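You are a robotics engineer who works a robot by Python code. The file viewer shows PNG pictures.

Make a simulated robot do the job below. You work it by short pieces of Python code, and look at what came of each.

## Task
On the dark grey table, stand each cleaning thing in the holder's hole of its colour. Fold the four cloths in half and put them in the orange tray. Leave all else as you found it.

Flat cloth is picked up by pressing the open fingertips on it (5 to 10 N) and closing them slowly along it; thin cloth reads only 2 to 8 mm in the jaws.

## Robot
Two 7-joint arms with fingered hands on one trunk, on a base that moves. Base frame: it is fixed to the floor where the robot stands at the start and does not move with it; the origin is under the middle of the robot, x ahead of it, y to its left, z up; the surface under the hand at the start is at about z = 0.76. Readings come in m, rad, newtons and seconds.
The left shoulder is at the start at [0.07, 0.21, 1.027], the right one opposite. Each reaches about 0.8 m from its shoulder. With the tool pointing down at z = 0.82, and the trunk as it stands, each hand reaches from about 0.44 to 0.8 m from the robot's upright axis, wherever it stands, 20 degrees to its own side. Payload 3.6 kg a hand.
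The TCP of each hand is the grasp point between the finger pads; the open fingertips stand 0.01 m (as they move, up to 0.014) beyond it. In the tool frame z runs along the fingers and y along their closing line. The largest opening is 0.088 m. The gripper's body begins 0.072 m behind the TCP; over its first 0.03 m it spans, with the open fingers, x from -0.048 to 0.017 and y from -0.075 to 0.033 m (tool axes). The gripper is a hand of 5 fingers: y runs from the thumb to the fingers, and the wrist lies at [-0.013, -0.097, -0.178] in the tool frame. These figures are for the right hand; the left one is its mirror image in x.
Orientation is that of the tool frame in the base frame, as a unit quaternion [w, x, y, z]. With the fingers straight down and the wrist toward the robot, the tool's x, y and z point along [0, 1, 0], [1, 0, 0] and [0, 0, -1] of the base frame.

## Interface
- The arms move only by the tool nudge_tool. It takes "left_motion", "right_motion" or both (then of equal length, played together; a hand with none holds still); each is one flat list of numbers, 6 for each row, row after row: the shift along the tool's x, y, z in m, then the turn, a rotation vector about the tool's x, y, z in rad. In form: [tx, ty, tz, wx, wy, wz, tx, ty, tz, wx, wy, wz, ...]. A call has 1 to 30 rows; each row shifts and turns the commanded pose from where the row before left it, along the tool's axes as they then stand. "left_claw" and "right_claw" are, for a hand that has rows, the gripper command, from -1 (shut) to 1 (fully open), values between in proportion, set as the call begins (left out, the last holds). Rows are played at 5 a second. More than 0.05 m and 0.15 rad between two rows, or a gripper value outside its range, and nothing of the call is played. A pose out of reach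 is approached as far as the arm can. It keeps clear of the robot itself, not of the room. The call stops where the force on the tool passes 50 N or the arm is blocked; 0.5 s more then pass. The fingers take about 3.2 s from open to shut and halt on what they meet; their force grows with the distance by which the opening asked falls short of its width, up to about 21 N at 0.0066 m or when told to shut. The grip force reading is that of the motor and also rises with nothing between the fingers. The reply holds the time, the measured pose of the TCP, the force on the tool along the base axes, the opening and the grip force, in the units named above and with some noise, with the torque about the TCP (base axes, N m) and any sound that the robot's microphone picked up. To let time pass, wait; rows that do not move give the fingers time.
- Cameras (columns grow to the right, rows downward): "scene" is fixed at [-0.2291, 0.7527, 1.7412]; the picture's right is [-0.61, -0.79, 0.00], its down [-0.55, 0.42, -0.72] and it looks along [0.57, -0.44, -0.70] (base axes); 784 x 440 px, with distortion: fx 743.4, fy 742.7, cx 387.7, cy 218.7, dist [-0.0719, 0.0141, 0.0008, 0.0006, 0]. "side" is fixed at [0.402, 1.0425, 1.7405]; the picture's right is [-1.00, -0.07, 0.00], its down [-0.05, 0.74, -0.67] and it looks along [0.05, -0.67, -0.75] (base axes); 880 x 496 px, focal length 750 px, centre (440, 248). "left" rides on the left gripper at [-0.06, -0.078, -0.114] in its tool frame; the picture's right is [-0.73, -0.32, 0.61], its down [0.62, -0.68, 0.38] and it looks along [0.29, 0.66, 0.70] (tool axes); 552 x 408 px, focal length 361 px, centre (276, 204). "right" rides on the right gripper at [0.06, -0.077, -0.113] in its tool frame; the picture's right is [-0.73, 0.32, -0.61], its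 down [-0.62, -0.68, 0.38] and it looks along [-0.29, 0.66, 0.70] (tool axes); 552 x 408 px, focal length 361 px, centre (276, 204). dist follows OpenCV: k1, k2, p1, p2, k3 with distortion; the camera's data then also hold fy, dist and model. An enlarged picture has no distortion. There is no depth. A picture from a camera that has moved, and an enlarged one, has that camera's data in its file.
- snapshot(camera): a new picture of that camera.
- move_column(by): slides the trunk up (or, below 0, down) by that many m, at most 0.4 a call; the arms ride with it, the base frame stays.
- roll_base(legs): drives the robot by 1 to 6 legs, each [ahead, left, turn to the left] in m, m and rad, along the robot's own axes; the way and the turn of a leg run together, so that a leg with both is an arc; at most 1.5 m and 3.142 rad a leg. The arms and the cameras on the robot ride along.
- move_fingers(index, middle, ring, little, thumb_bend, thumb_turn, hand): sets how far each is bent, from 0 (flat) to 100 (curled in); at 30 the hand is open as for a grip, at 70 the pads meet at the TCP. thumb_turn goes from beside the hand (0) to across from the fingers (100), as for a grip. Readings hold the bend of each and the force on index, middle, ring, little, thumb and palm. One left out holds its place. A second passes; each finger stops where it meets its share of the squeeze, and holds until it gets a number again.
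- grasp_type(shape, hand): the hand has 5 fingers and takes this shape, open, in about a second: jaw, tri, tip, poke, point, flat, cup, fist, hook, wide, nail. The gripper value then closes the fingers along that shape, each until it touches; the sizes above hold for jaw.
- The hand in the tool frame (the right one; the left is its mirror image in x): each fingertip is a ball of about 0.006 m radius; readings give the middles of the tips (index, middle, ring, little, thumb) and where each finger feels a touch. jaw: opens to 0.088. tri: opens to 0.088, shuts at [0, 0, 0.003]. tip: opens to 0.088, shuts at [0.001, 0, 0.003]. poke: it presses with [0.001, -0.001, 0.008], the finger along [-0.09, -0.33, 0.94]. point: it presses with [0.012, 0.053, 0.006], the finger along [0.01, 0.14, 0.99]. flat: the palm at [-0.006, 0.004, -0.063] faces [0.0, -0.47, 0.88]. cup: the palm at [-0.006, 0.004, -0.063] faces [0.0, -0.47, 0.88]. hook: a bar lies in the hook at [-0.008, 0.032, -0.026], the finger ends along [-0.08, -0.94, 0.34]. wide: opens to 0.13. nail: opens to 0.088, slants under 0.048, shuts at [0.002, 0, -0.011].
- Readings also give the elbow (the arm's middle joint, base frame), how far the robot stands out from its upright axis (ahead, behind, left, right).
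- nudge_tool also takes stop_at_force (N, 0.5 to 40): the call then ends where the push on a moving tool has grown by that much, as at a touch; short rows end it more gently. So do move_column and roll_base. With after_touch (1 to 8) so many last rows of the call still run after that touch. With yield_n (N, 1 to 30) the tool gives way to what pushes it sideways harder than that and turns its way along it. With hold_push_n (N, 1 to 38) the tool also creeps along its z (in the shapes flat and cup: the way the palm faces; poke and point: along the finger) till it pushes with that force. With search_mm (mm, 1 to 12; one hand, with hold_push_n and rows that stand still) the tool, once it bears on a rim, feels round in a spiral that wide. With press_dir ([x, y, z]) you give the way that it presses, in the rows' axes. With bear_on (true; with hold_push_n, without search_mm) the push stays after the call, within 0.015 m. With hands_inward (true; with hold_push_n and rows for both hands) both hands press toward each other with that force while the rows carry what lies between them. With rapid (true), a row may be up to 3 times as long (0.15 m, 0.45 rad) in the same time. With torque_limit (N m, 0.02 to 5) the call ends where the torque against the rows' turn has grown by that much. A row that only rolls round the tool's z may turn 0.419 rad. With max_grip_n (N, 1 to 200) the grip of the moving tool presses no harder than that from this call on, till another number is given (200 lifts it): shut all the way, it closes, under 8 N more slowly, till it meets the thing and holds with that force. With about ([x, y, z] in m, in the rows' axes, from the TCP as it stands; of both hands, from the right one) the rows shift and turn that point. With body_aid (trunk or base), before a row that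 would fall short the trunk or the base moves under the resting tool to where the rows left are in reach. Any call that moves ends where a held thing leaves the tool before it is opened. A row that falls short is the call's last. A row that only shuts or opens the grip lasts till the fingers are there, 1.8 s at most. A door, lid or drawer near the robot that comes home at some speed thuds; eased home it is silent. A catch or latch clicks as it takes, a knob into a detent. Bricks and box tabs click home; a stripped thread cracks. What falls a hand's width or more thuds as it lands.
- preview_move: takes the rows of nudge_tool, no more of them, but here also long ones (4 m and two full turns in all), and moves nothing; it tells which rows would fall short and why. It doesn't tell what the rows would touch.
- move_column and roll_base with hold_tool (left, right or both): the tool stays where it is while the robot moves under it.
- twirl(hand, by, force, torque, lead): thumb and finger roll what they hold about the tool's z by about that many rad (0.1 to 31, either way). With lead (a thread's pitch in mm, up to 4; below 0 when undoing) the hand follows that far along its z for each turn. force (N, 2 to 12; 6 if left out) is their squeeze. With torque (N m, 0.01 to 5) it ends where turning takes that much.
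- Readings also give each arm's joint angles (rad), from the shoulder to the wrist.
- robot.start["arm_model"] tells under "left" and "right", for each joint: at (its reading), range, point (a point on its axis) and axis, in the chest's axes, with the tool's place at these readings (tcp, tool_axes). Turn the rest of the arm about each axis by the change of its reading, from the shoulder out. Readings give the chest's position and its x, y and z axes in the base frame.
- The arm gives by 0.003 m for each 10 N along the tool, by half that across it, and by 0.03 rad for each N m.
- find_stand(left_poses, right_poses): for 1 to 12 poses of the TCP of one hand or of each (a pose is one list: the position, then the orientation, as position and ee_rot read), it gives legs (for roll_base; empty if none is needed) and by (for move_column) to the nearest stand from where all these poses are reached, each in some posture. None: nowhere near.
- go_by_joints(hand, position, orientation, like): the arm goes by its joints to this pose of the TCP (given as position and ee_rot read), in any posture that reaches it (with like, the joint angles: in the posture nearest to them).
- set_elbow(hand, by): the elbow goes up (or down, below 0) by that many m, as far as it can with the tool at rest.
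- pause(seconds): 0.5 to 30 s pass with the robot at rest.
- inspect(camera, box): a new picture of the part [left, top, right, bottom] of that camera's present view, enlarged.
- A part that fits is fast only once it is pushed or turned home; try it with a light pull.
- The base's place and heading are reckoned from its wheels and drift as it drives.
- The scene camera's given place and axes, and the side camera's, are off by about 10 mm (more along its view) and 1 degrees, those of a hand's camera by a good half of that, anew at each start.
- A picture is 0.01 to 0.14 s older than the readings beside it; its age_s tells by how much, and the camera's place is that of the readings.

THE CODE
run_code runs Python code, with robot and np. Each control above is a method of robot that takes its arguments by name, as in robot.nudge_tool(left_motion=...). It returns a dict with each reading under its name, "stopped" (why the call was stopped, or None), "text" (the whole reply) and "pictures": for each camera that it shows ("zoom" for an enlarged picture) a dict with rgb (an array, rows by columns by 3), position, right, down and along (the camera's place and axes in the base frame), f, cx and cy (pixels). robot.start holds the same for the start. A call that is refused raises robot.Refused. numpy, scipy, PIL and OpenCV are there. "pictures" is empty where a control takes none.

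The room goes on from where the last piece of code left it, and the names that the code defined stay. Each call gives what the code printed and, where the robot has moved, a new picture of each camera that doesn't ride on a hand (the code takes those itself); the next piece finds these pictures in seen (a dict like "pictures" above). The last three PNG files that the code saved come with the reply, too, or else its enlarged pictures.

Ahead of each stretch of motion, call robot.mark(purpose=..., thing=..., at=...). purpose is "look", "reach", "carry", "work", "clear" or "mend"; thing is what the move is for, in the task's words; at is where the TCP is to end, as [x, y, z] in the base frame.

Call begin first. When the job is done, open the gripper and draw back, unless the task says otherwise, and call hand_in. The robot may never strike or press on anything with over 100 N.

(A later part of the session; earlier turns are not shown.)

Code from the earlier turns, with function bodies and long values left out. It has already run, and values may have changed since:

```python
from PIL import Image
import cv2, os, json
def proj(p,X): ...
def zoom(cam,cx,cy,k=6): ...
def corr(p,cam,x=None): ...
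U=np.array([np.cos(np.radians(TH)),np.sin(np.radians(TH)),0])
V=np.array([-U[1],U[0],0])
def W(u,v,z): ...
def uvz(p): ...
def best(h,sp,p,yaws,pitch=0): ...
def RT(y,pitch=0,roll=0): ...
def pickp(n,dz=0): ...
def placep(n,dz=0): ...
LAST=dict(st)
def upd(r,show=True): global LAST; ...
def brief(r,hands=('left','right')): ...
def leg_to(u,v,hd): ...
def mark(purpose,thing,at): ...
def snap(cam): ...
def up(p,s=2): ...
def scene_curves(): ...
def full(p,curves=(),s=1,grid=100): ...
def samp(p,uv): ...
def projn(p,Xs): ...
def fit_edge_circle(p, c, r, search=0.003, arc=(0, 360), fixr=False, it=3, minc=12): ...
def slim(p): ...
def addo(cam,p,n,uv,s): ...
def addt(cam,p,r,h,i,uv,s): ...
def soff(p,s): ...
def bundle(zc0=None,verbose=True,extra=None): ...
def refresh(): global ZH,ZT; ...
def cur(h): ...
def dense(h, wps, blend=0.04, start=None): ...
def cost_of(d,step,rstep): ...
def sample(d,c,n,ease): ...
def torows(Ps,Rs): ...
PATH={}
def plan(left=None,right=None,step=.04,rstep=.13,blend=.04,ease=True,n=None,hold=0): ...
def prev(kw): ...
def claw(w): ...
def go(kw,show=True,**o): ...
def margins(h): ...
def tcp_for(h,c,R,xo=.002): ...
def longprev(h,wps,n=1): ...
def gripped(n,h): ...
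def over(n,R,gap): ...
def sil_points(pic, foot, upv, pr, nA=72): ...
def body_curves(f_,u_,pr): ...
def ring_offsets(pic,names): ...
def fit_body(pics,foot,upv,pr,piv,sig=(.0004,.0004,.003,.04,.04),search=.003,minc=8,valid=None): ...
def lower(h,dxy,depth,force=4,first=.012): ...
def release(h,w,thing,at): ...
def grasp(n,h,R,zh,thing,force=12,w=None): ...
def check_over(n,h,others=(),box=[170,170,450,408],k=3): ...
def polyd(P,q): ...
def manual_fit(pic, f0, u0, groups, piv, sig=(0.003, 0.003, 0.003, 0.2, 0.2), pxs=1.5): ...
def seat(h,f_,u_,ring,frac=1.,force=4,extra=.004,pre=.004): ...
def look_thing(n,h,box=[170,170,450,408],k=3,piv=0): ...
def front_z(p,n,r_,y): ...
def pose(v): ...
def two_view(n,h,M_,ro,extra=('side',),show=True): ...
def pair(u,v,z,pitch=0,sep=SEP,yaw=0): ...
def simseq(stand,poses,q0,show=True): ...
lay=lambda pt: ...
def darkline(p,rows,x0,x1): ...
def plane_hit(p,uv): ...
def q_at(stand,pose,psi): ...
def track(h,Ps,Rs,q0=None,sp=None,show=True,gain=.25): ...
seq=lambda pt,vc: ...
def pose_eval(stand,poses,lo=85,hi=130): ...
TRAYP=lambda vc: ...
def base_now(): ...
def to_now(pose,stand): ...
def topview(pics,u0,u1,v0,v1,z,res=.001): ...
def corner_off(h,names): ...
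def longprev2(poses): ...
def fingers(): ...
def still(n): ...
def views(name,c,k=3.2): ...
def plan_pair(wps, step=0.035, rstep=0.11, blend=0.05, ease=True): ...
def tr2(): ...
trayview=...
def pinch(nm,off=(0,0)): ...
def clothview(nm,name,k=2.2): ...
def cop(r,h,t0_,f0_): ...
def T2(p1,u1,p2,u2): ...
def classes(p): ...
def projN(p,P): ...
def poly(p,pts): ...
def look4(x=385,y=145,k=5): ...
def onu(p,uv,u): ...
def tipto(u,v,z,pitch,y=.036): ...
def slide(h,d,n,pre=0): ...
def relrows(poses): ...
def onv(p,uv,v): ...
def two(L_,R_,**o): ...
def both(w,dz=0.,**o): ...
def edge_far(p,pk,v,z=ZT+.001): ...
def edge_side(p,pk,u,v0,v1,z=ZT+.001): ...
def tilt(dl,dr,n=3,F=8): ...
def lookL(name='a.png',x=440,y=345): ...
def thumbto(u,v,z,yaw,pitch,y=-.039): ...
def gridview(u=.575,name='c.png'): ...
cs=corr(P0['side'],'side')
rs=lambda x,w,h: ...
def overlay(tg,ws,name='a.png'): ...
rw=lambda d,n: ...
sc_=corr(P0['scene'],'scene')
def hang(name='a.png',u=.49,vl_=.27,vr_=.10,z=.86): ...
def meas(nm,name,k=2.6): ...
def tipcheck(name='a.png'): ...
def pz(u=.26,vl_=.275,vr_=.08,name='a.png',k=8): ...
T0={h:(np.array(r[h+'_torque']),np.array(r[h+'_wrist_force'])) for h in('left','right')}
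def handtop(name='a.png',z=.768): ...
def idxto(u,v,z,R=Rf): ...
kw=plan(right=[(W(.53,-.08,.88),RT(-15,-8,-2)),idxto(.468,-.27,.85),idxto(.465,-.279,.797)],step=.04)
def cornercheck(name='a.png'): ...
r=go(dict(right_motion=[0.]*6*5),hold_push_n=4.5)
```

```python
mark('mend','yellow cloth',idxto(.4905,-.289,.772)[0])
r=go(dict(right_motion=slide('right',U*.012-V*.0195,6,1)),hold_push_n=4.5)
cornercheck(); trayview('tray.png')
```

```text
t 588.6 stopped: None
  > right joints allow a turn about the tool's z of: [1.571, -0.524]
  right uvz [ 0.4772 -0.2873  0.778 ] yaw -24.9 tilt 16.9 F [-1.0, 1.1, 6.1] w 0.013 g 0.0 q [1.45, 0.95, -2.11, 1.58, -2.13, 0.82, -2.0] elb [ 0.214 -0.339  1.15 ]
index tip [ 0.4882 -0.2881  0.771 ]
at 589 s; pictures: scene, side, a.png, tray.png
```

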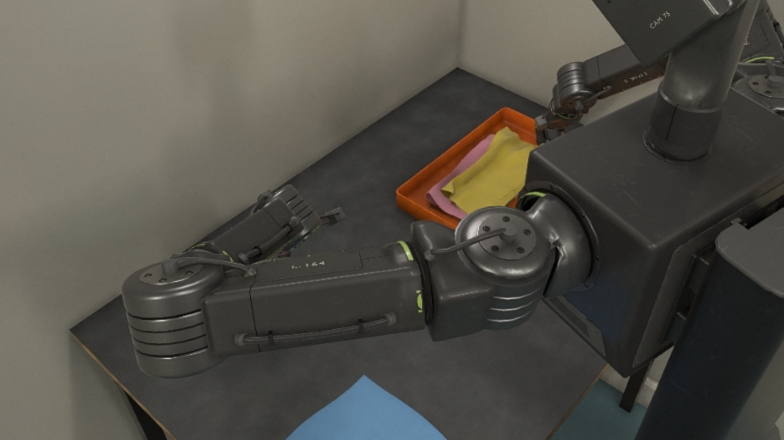

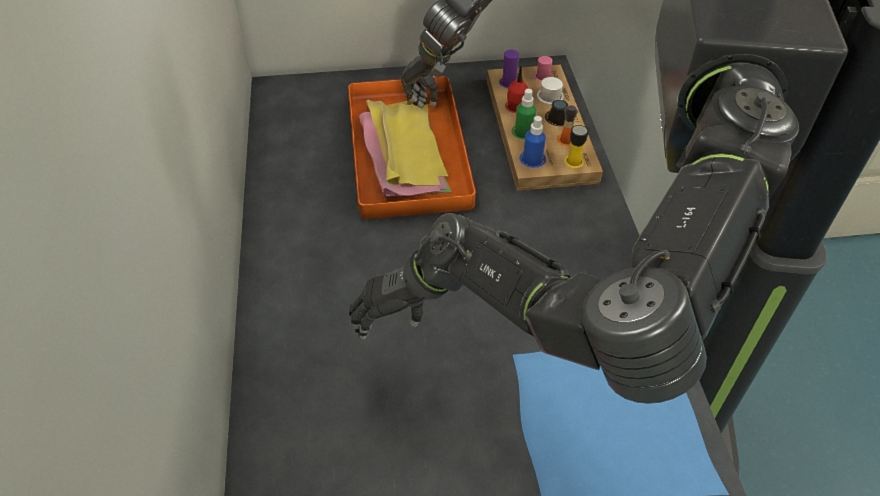

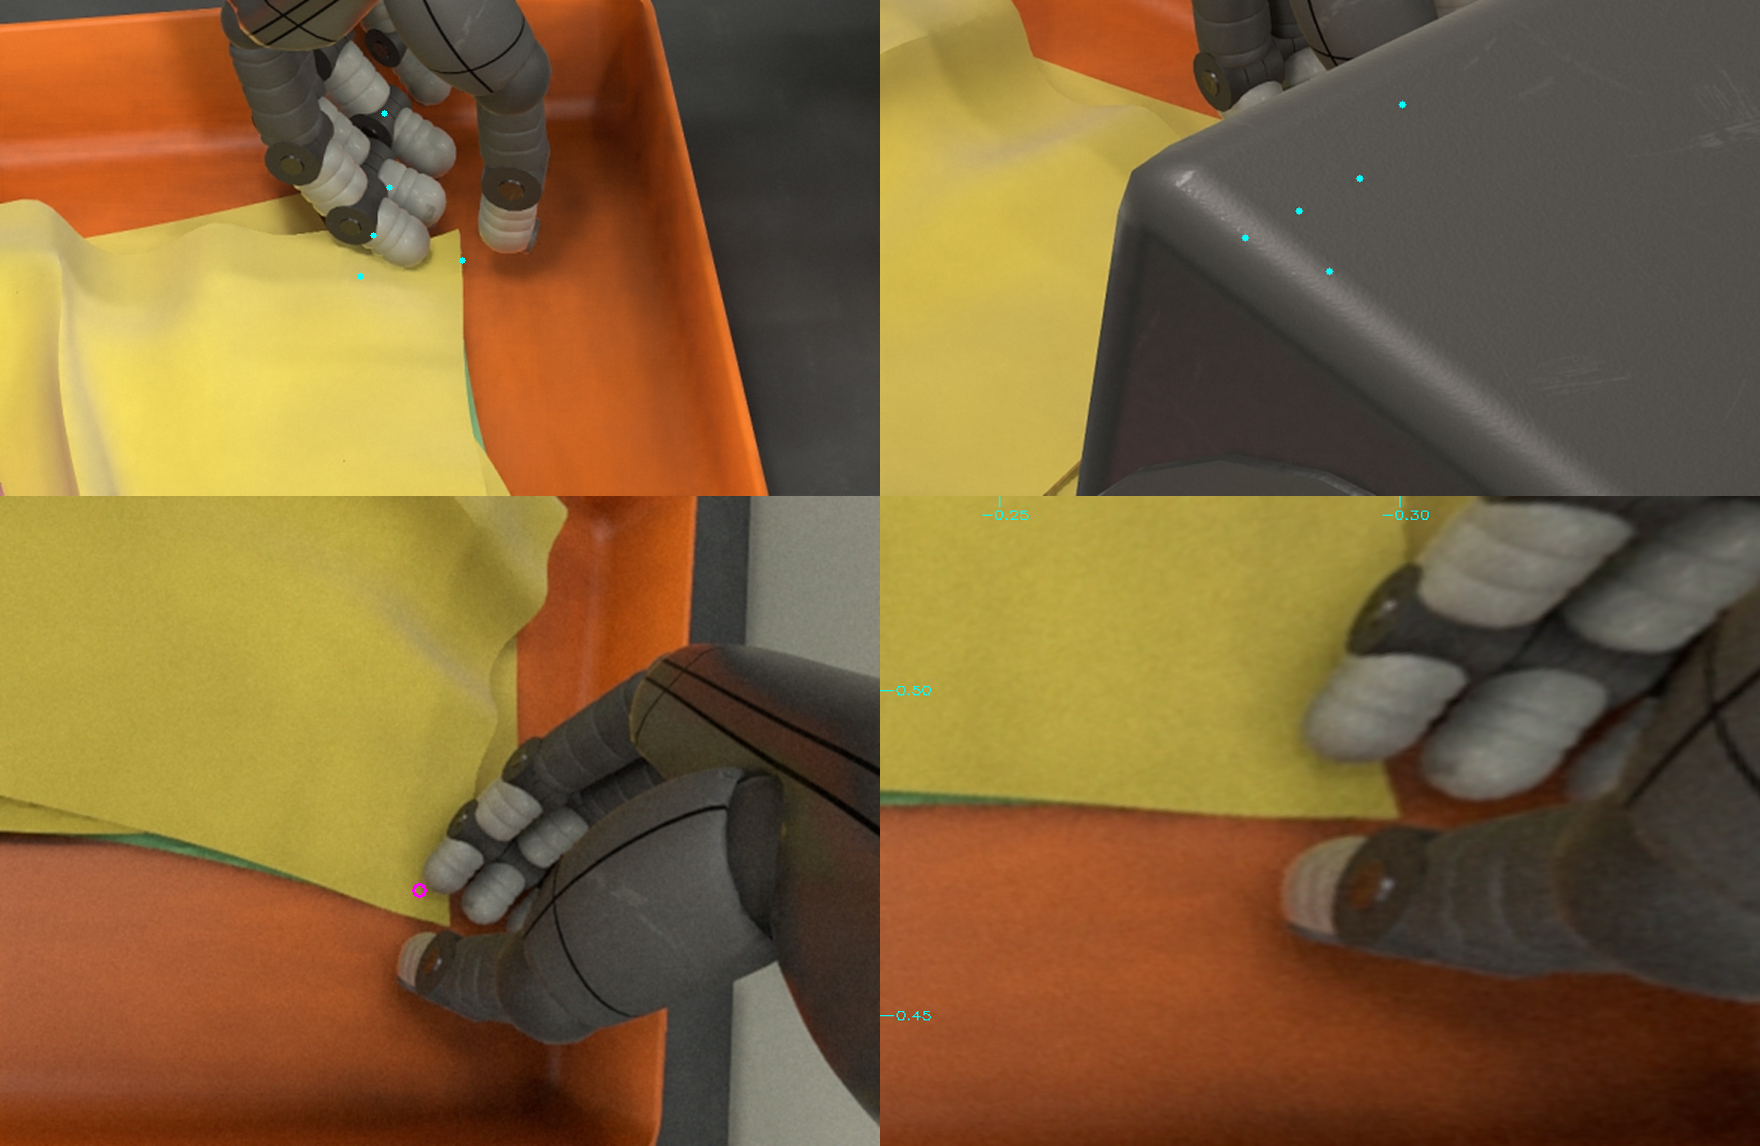

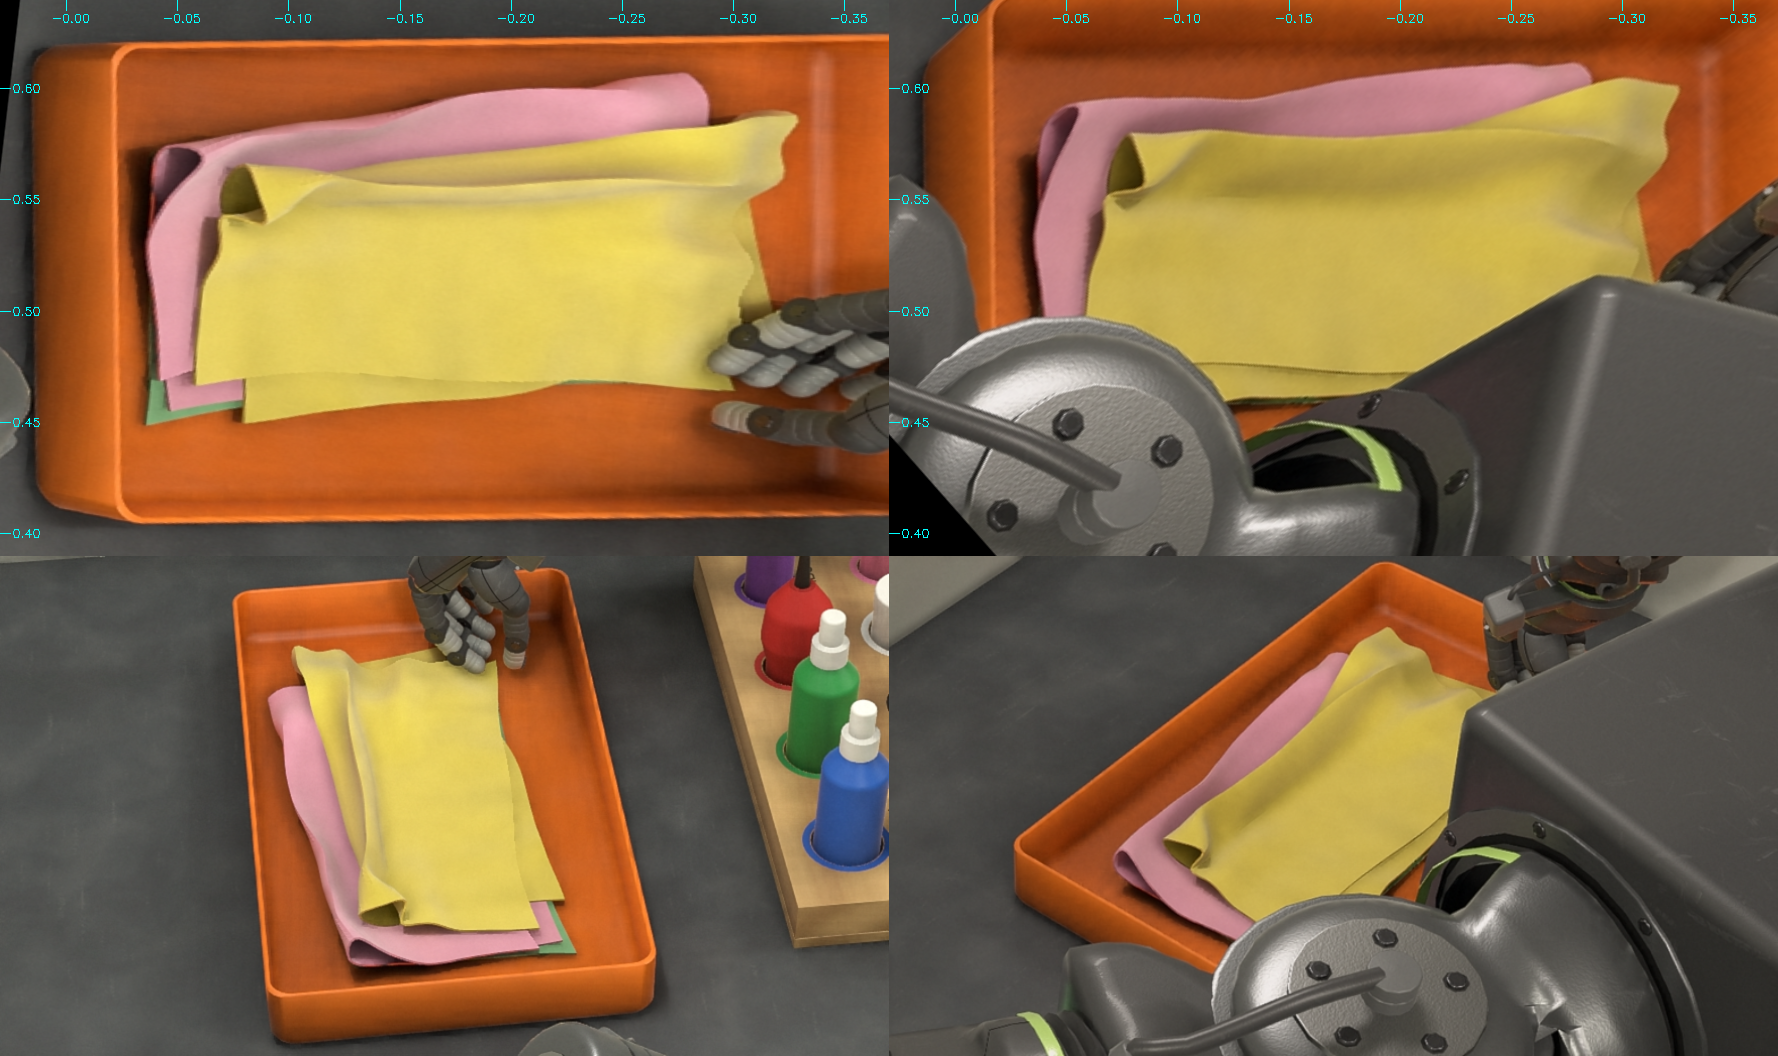

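```python
Rl=RT(10,-16,5); IDL=np.array([-.005,.012,.003])
print([uvz(Rl@np.array(q)).round(4) for q in([-.005,.012,.003],[.009,.012,.003],[.023,.012,0],[.036,.013,-.011],[0,-.012,.003],[-.06,-.078,-.114])])
def lto(u,v,z): return (W(u,v,z)-Rl@IDL,Rl)
mark('mend','yellow cloth',lto(.469,-.079,.79)[0])
kw=plan(left=[(W(.52,.10,.875),RT(3,-8,2)),lto(.472,-.065,.845),lto(.469,-.079,.79)],step=.04)
if prev(kw):
    track('left',*PATH['left'])
    r=go(kw,left_claw=claw(.013))
    def lcheck(name='a.png'):
        p,R=cur('left'); tip=p+R@np.array(LAST['left_fingertips'][0]); print('index tip',uvz(tip).round(4),'right force',LAST['right_wrist_force'])
        uv=proj(cs,W(.465,-.08,.78)); z=corr(zoom('side',uv[0],uv[1],9),'side'); im=z['rgb'].copy()
        for q in LAST['left_fingertips']: cv2.circle(im,tuple(np.int32(proj(z,p+R@np.array(q)))),3,(0,255,255),-1)
        uv=proj(cs,W(.48,-.29,.78)); b=zoom('side',uv[0],uv[1],9)['rgb']
        z=snap('left'); im2=rs(z['rgb'],880,650).copy(); q=tip.copy(); q[2]=.768
        cv2.circle(im2,tuple(np.int32(np.array(proj(z,q))*880/552)),6,(255,0,255),2)
        Image.fromarray(np.vstack([np.hstack([rs(im,880,496),rs(b,880,496)]),np.hstack([im2,rs(snap('right')['rgb'],880,650)])])).save(name)
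    lcheck()
```

```text
[array([ 0.0112, -0.0028, -0.0066]), array([ 0.0092,  0.011 , -0.0054]), array([ 0.0079,  0.0247, -0.0014]), array([0.0101, 0.0372, 0.01  ]), array([-0.0122, -0.0019,  0.0004]), array([-0.0323, -0.0765,  0.1256])]
preview 14 rows: ['every row is in reach']
left q [ 1.4  -0.28 -2.06  1.17  1.25 -1.3   1.98] err 0.0000 margin 0.01 elbow min [0.36 0.17 1.13] max [0.48 0.59 1.18]
t 592.9 stopped: None
  > left joints allow a turn about the tool's z of: [1.396, -0.175]
  left uvz [ 0.4592 -0.0769  0.7963] yaw 10.1 tilt 16.6 F [0.6, 0.6, 0.0] w 0.0114 g 0.0 q [1.31, -0.23, -1.92, 1.18, 1.1, -1.41, 1.94] elb [0.424 0.186 1.102]
index tip [ 0.4705 -0.0799  0.7901] right force [-0.2, 1.5, 8.5]
at 593 s; pictures: scene, side, a.png
```

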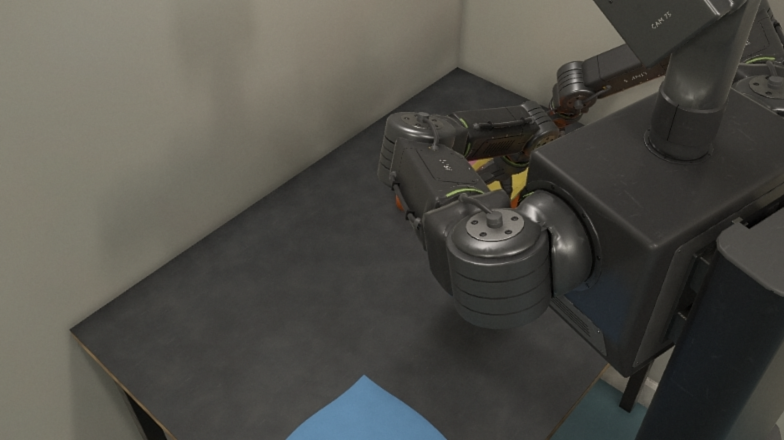

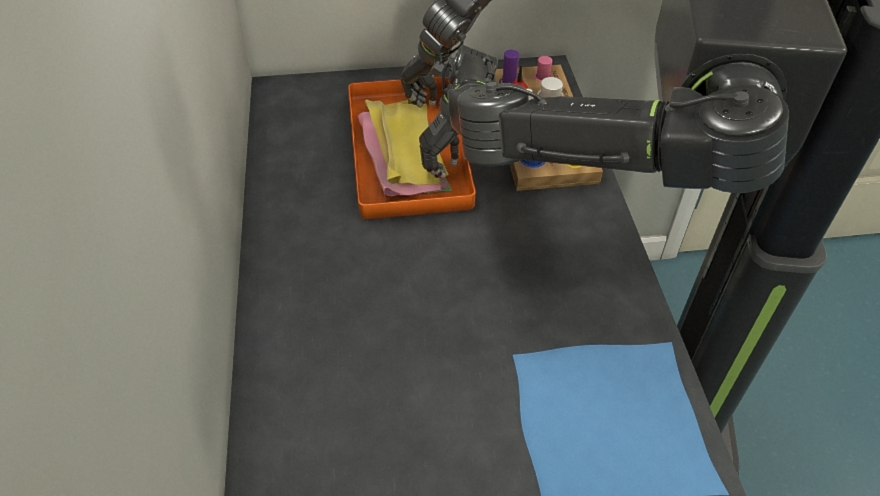

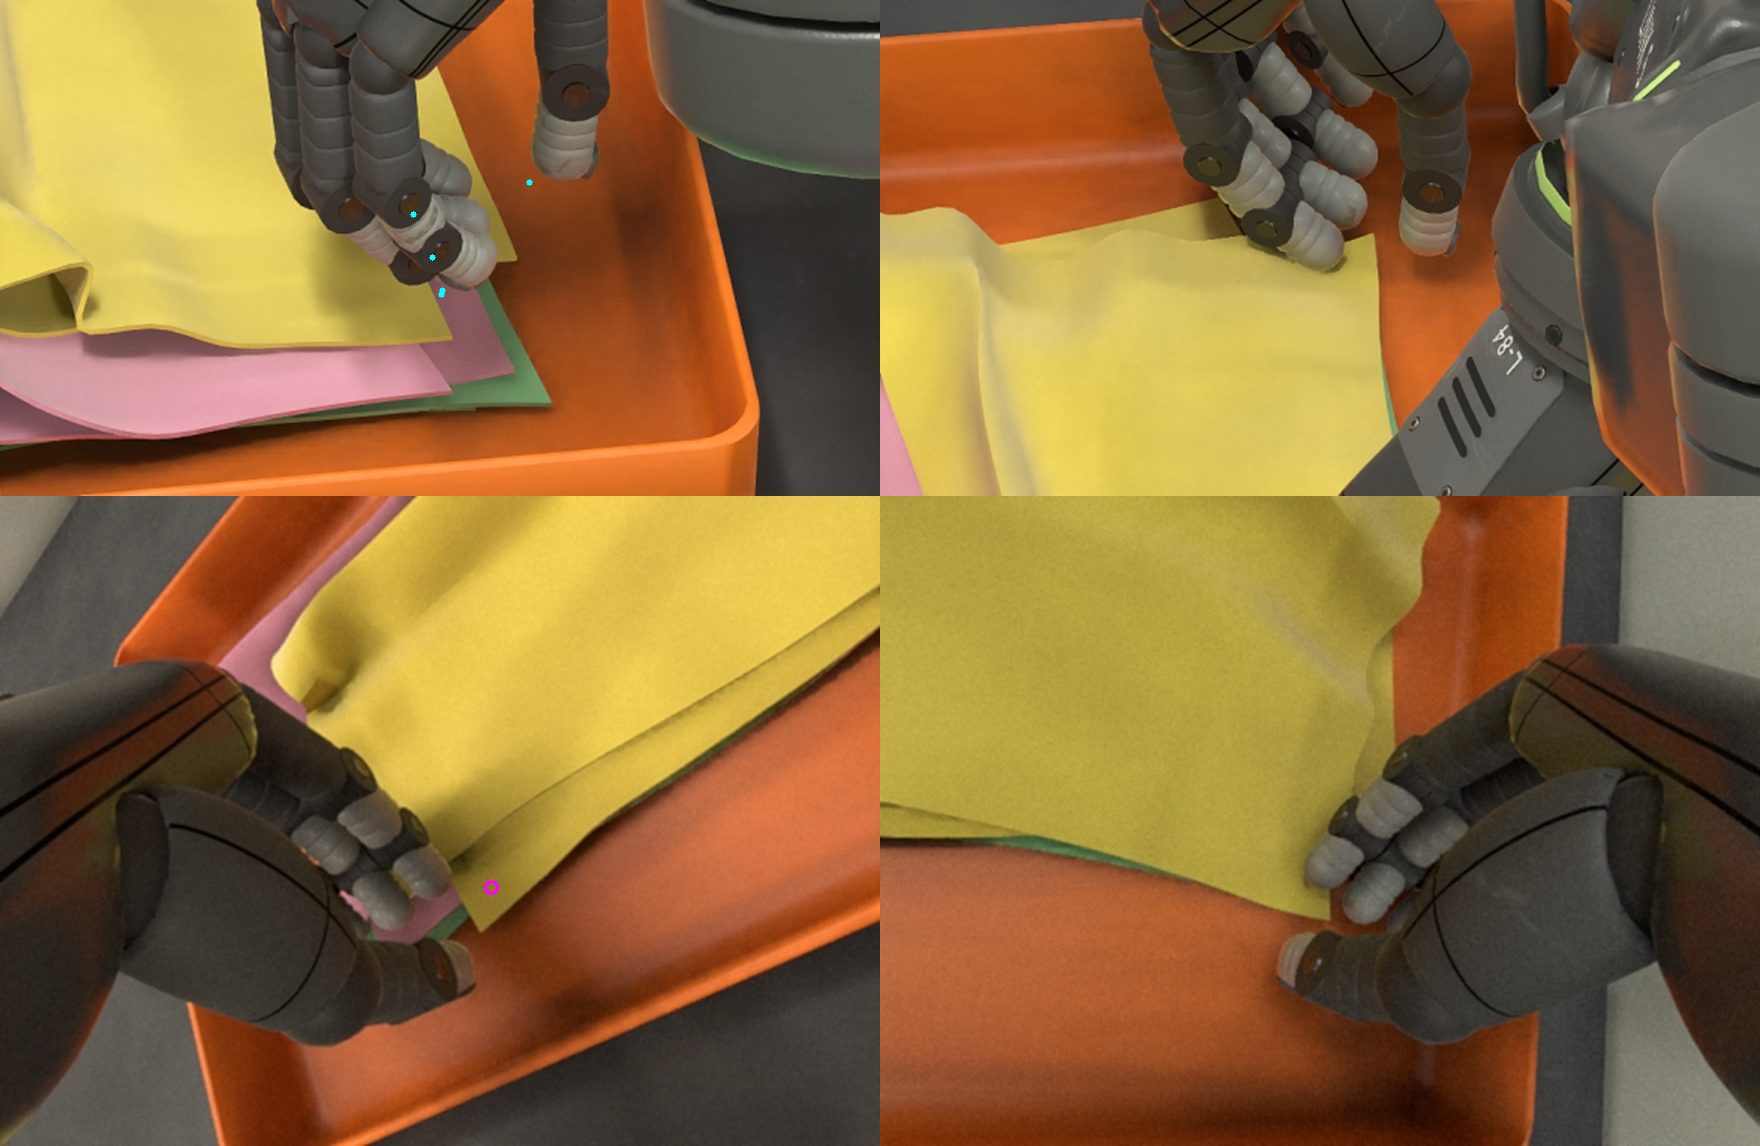

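```python
mark('mend','yellow cloth',lto(.479,-.062,.774)[0])
r=go(plan(left=[lto(.467,-.084,.777)],n=2,ease=False),show=False)
r=go(still(5),hold_push_n=5)
lcheck('b.png')
if r['left_wrist_force'][2]>2.5:
    r=go(dict(left_motion=slide('left',U*.012+V*.022,7,1),right_motion=[0.]*6*8),hold_push_n=5)
    lcheck()
```

```text
t 595.7 stopped: None
  > left joints allow a turn about the tool's z of: [1.396, -0.175]
  > right joints allow a turn about the tool's z of: [1.396, -0.524]
  left uvz [ 0.4545 -0.0809  0.7798] yaw 10.1 tilt 16.6 F [1.1, 0.7, 3.7] w 0.0114 g 0.0 q [1.24, -0.25, -1.91, 1.13, 1.04, -1.41, 1.92] elb [0.416 0.182 1.086]
  right uvz [ 0.478  -0.2897  0.7794] yaw -25.3 tilt 16.9 F [-0.6, 0.5, 5.3] w 0.0135 g 0.1 q [1.46, 0.95, -2.1, 1.58, -2.13, 0.83, -2.0] elb [ 0.215 -0.339  1.151]
index tip [ 0.4647 -0.0842  0.7738] right force [-0.6, 0.5, 5.3]
t 598.0 stopped: None
  > left joints allow a turn about the tool's z of: [1.396, -0.349]
  > right joints allow a turn about the tool's z of: [1.571, -0.524]
  left uvz [ 0.4648 -0.06    0.7793] yaw 9.8 tilt 16.6 F [-0.2, -2.1, 7.2] w 0.0112 g 0.2 q [1.25, -0.17, -1.91, 1.21, 1.02, -1.4, 1.93] elb [0.429 0.203 1.087]
  right uvz [ 0.4783 -0.2892  0.7787] yaw -25.4 tilt 16.8 F [0.7, 1.7, 5.0] w 0.0125 g 0.1 q [1.45, 0.95, -2.1, 1.58, -2.13, 0.83, -2.0] elb [ 0.215 -0.338  1.15 ]
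index tip [ 0.474  -0.0633  0.7731] right force [0.7, 1.7, 5.0]
at 598 s; pictures: scene, side, b.png, a.png
```

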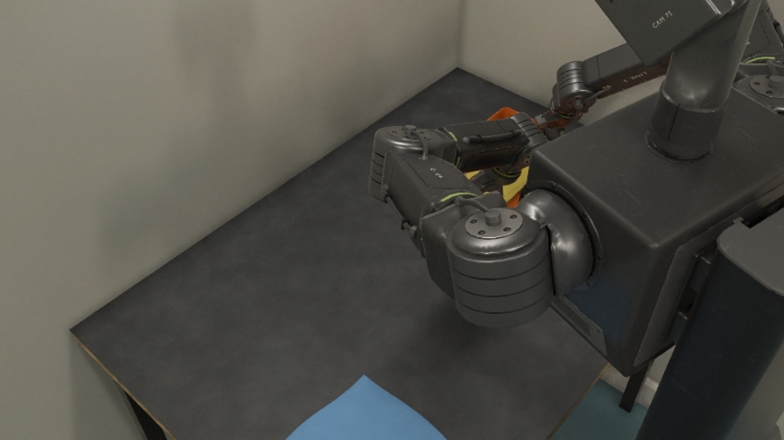

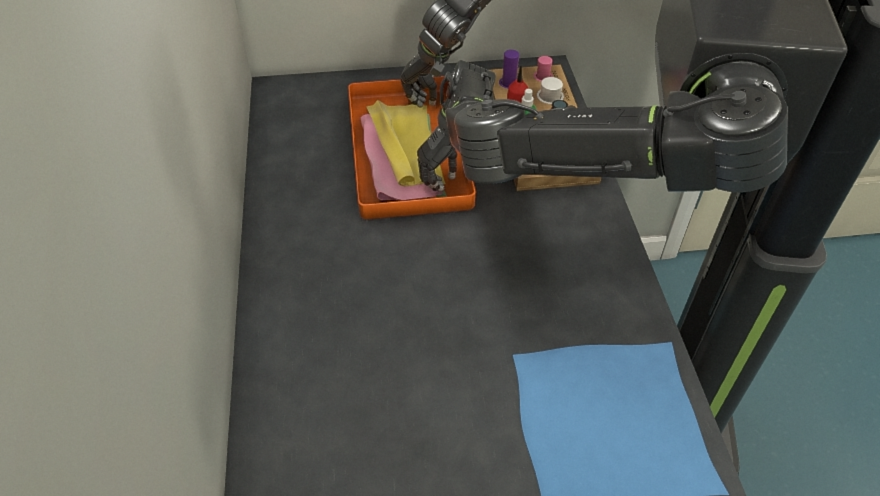

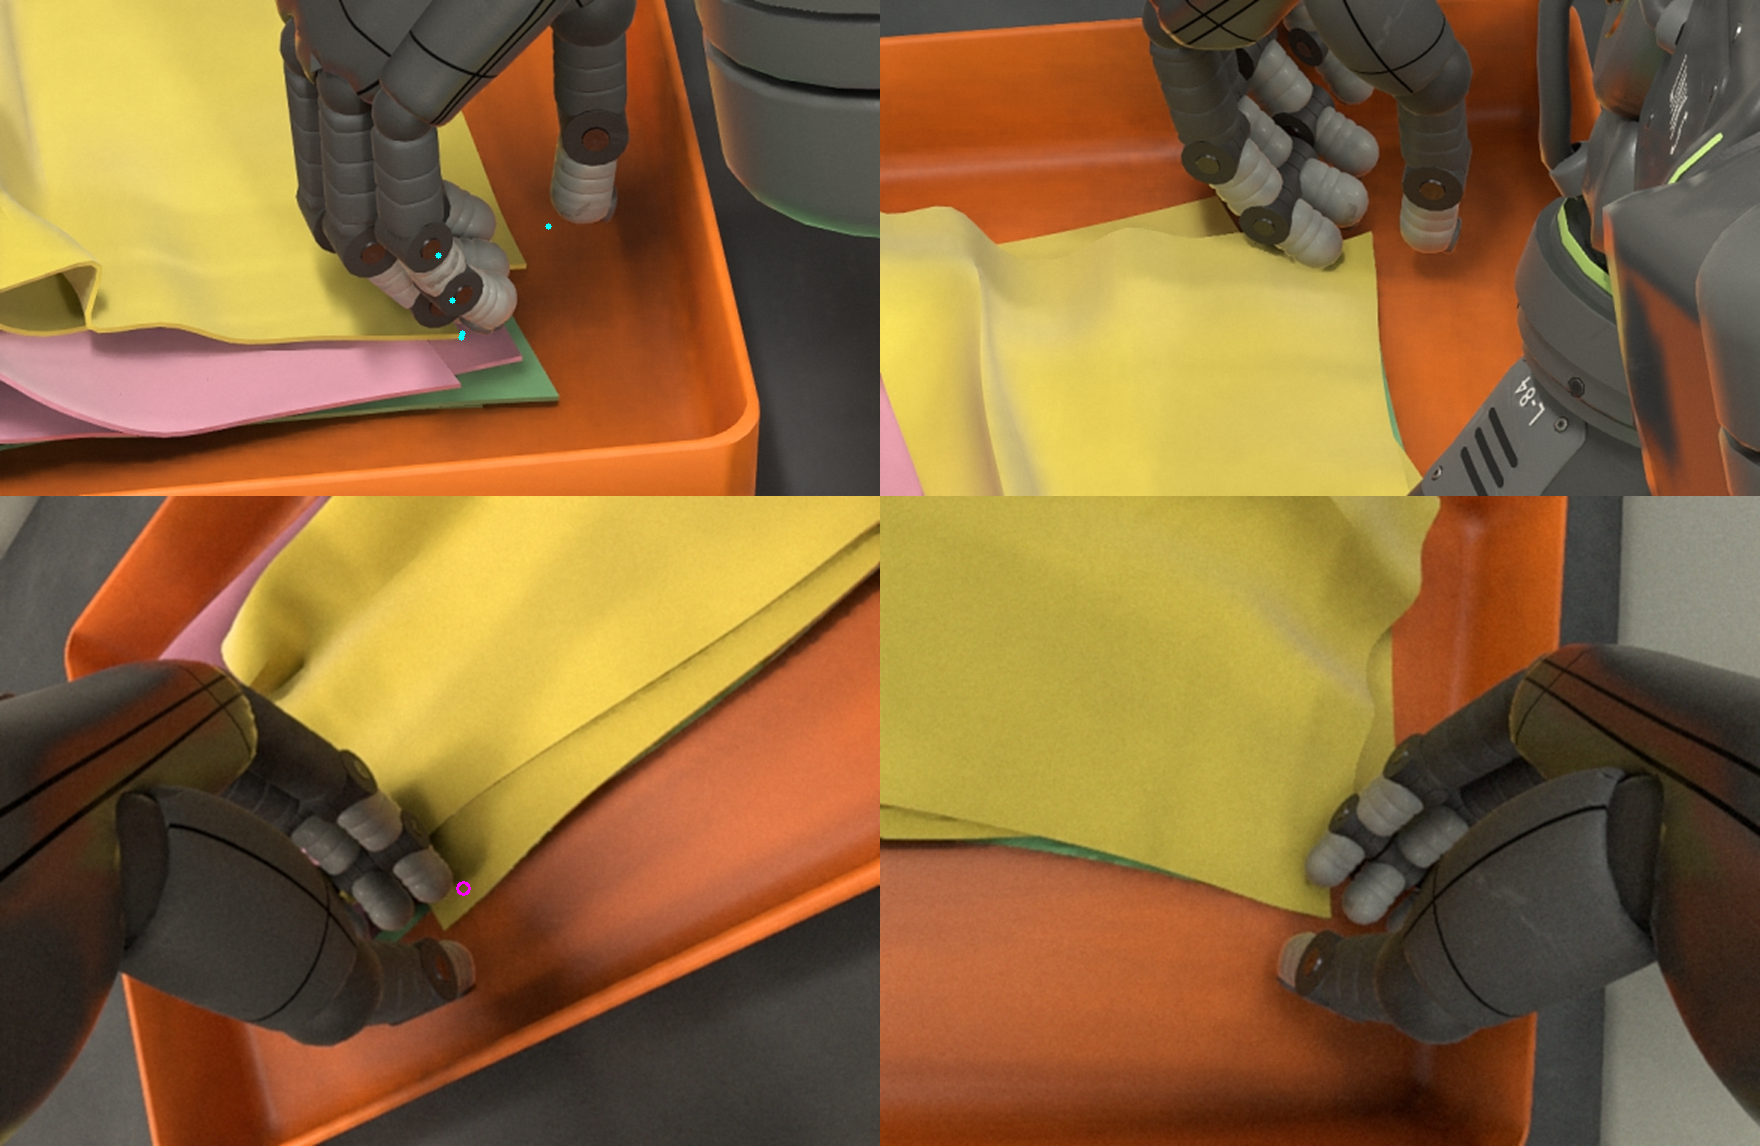

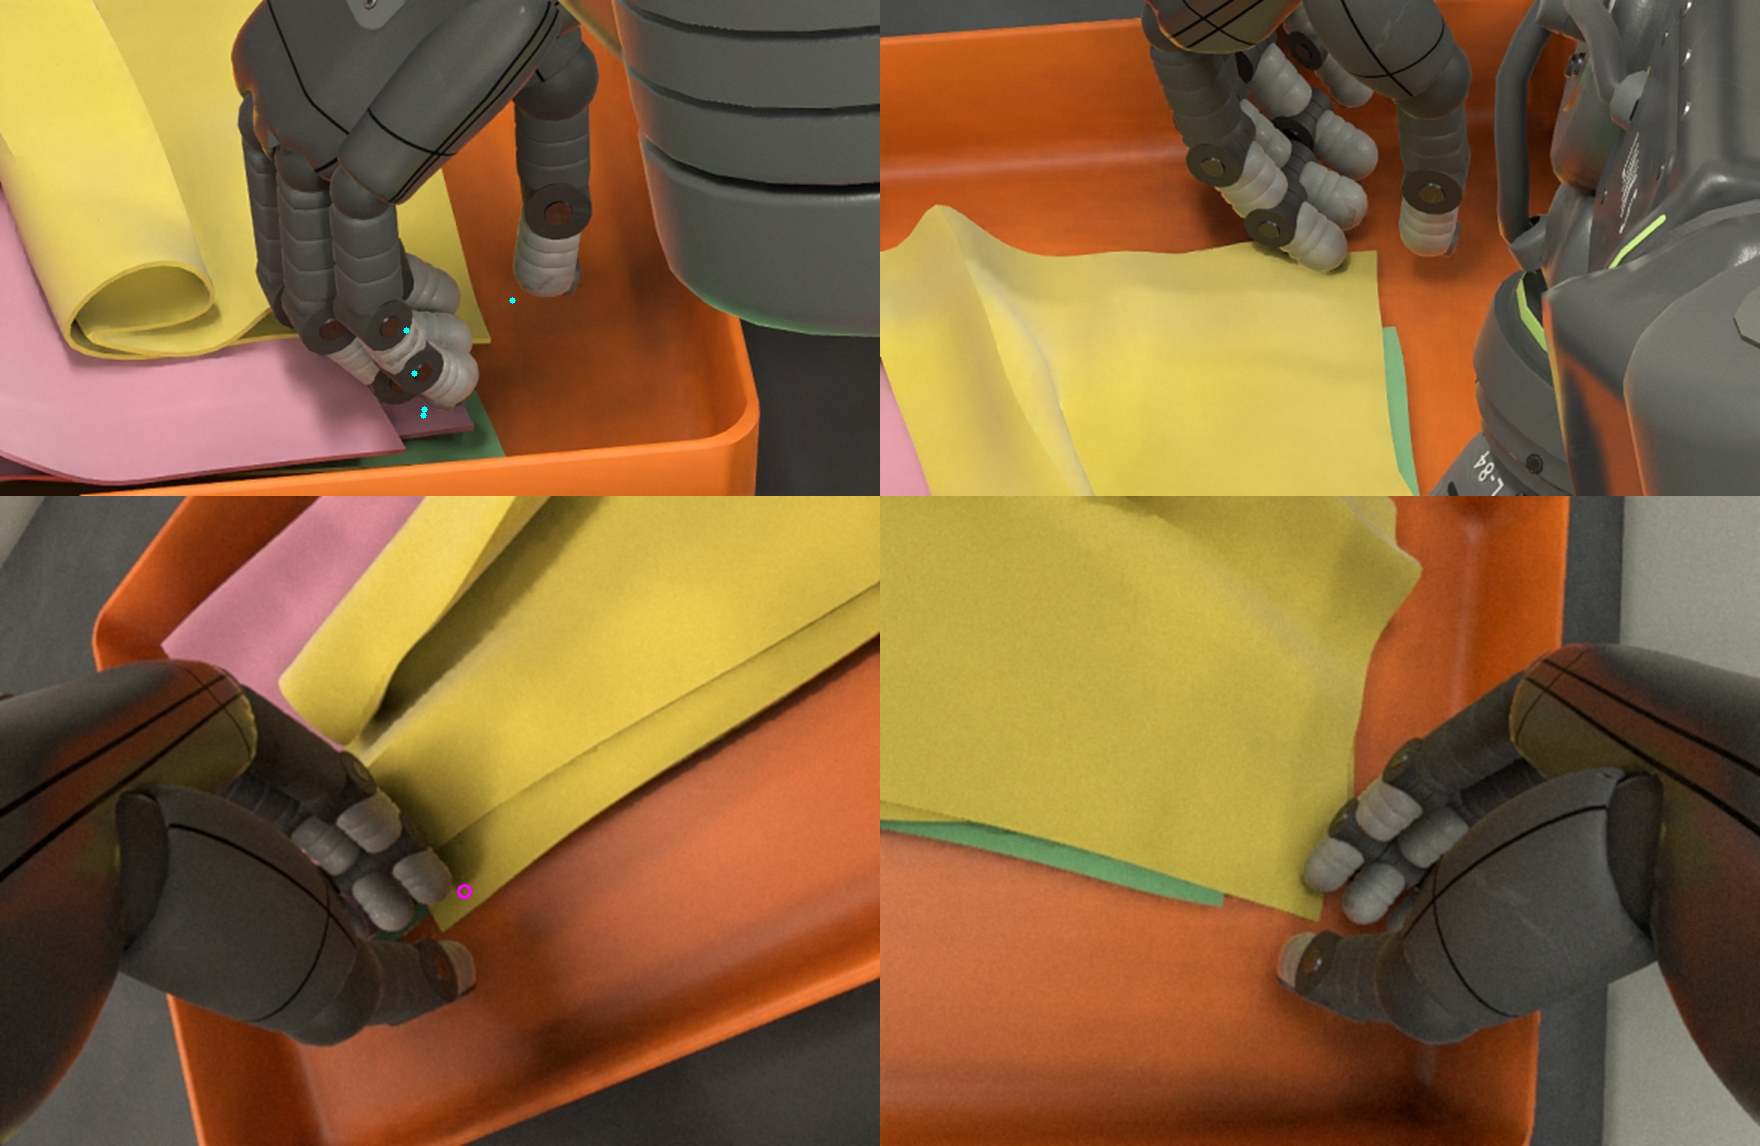

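```python
mark('clear','yellow cloth',W(.47,-.17,.84))
pl,Rl_=cur('left'); pr,Rr_=cur('right')
kw=plan(left=[(pl+[0,0,.025],Rl_),(W(.485,-.02,.845),RT(3,-12,2))],right=[(pr+[0,0,.025],Rr_),(W(.485,-.283,.845),RT(-15,-12,-3))],step=.022,blend=.015)
if prev(kw):
    r=go(kw)
    look4(410,150,4)
```

```text
preview 6 rows: ['every row is in reach']
t 600.5 stopped: None
  > left joints allow a turn about the tool's z of: [1.222, -0.873]
  > right joints allow a turn about the tool's z of: [1.571, -0.349]
  left uvz [ 0.4861 -0.0185  0.8427] yaw 3.4 tilt 12.6 F [0.4, -0.1, -0.2] w 0.012 g 0.0 q [1.52, 0.0, -2.0, 1.58, 1.1, -1.34, 2.01] elb [0.466 0.249 1.162]
  right uvz [ 0.4846 -0.2837  0.8431] yaw -14.8 tilt 12.5 F [0.2, 0.0, 0.6] w 0.0127 g 0.1 q [1.59, 1.08, -2.08, 1.74, -2.09, 0.82, -2.2] elb [ 0.182 -0.355  1.178]
at 601 s; pictures: scene, side, a.png
```

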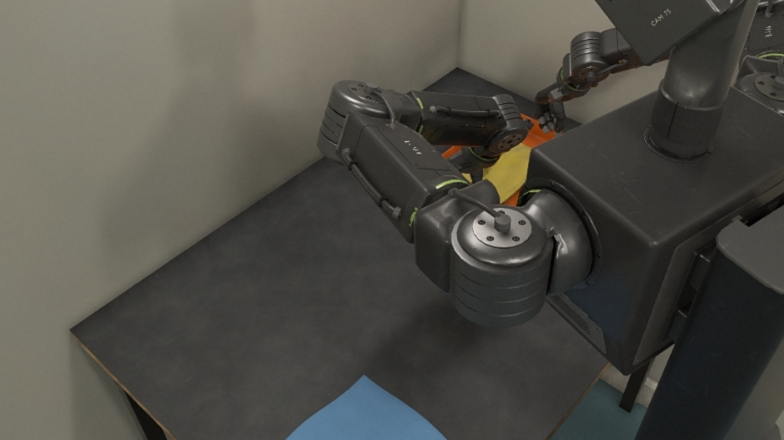

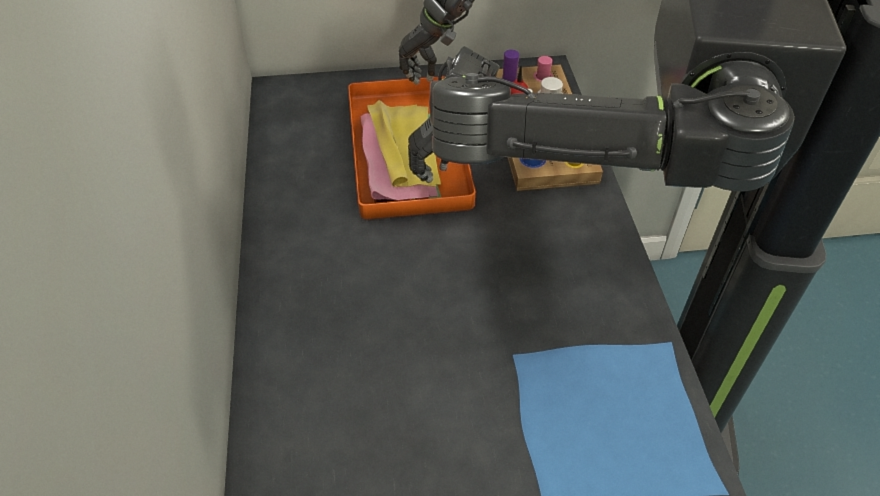

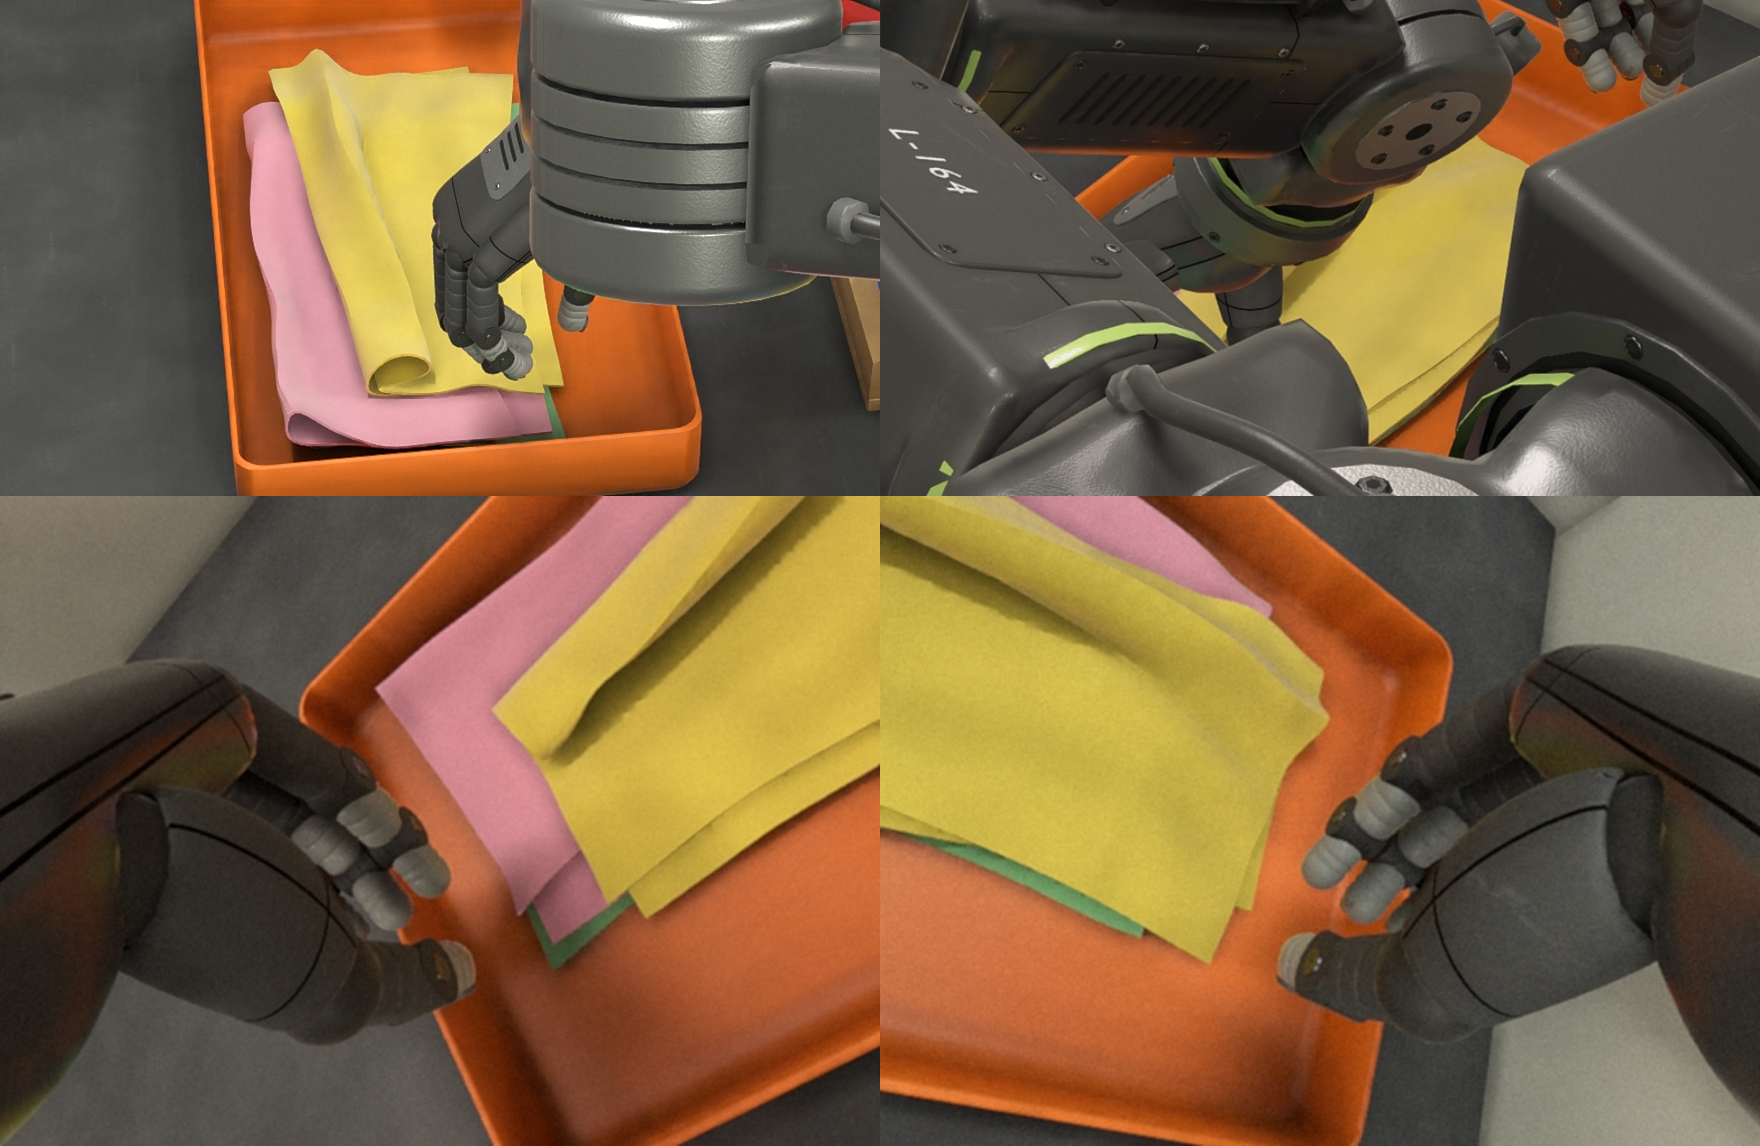

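```python
a=corr(zoom('side',398,155,7),'side'); hl=snap('left'); hr=snap('right')
tv=topview([a],.44,.62,-.32,-.02,.79,.00035)+topview([hl],.44,.62,-.32,-.02,.786,.00035)
Image.fromarray(np.vstack([np.hstack(tv),np.hstack([rs(a['rgb'],tv[0].shape[1],480),rs(zoom('side',400,180,14)['rgb'],tv[0].shape[1],480)])])).save('a.png')
```

```text
at 601 s; pictures: a.png
```

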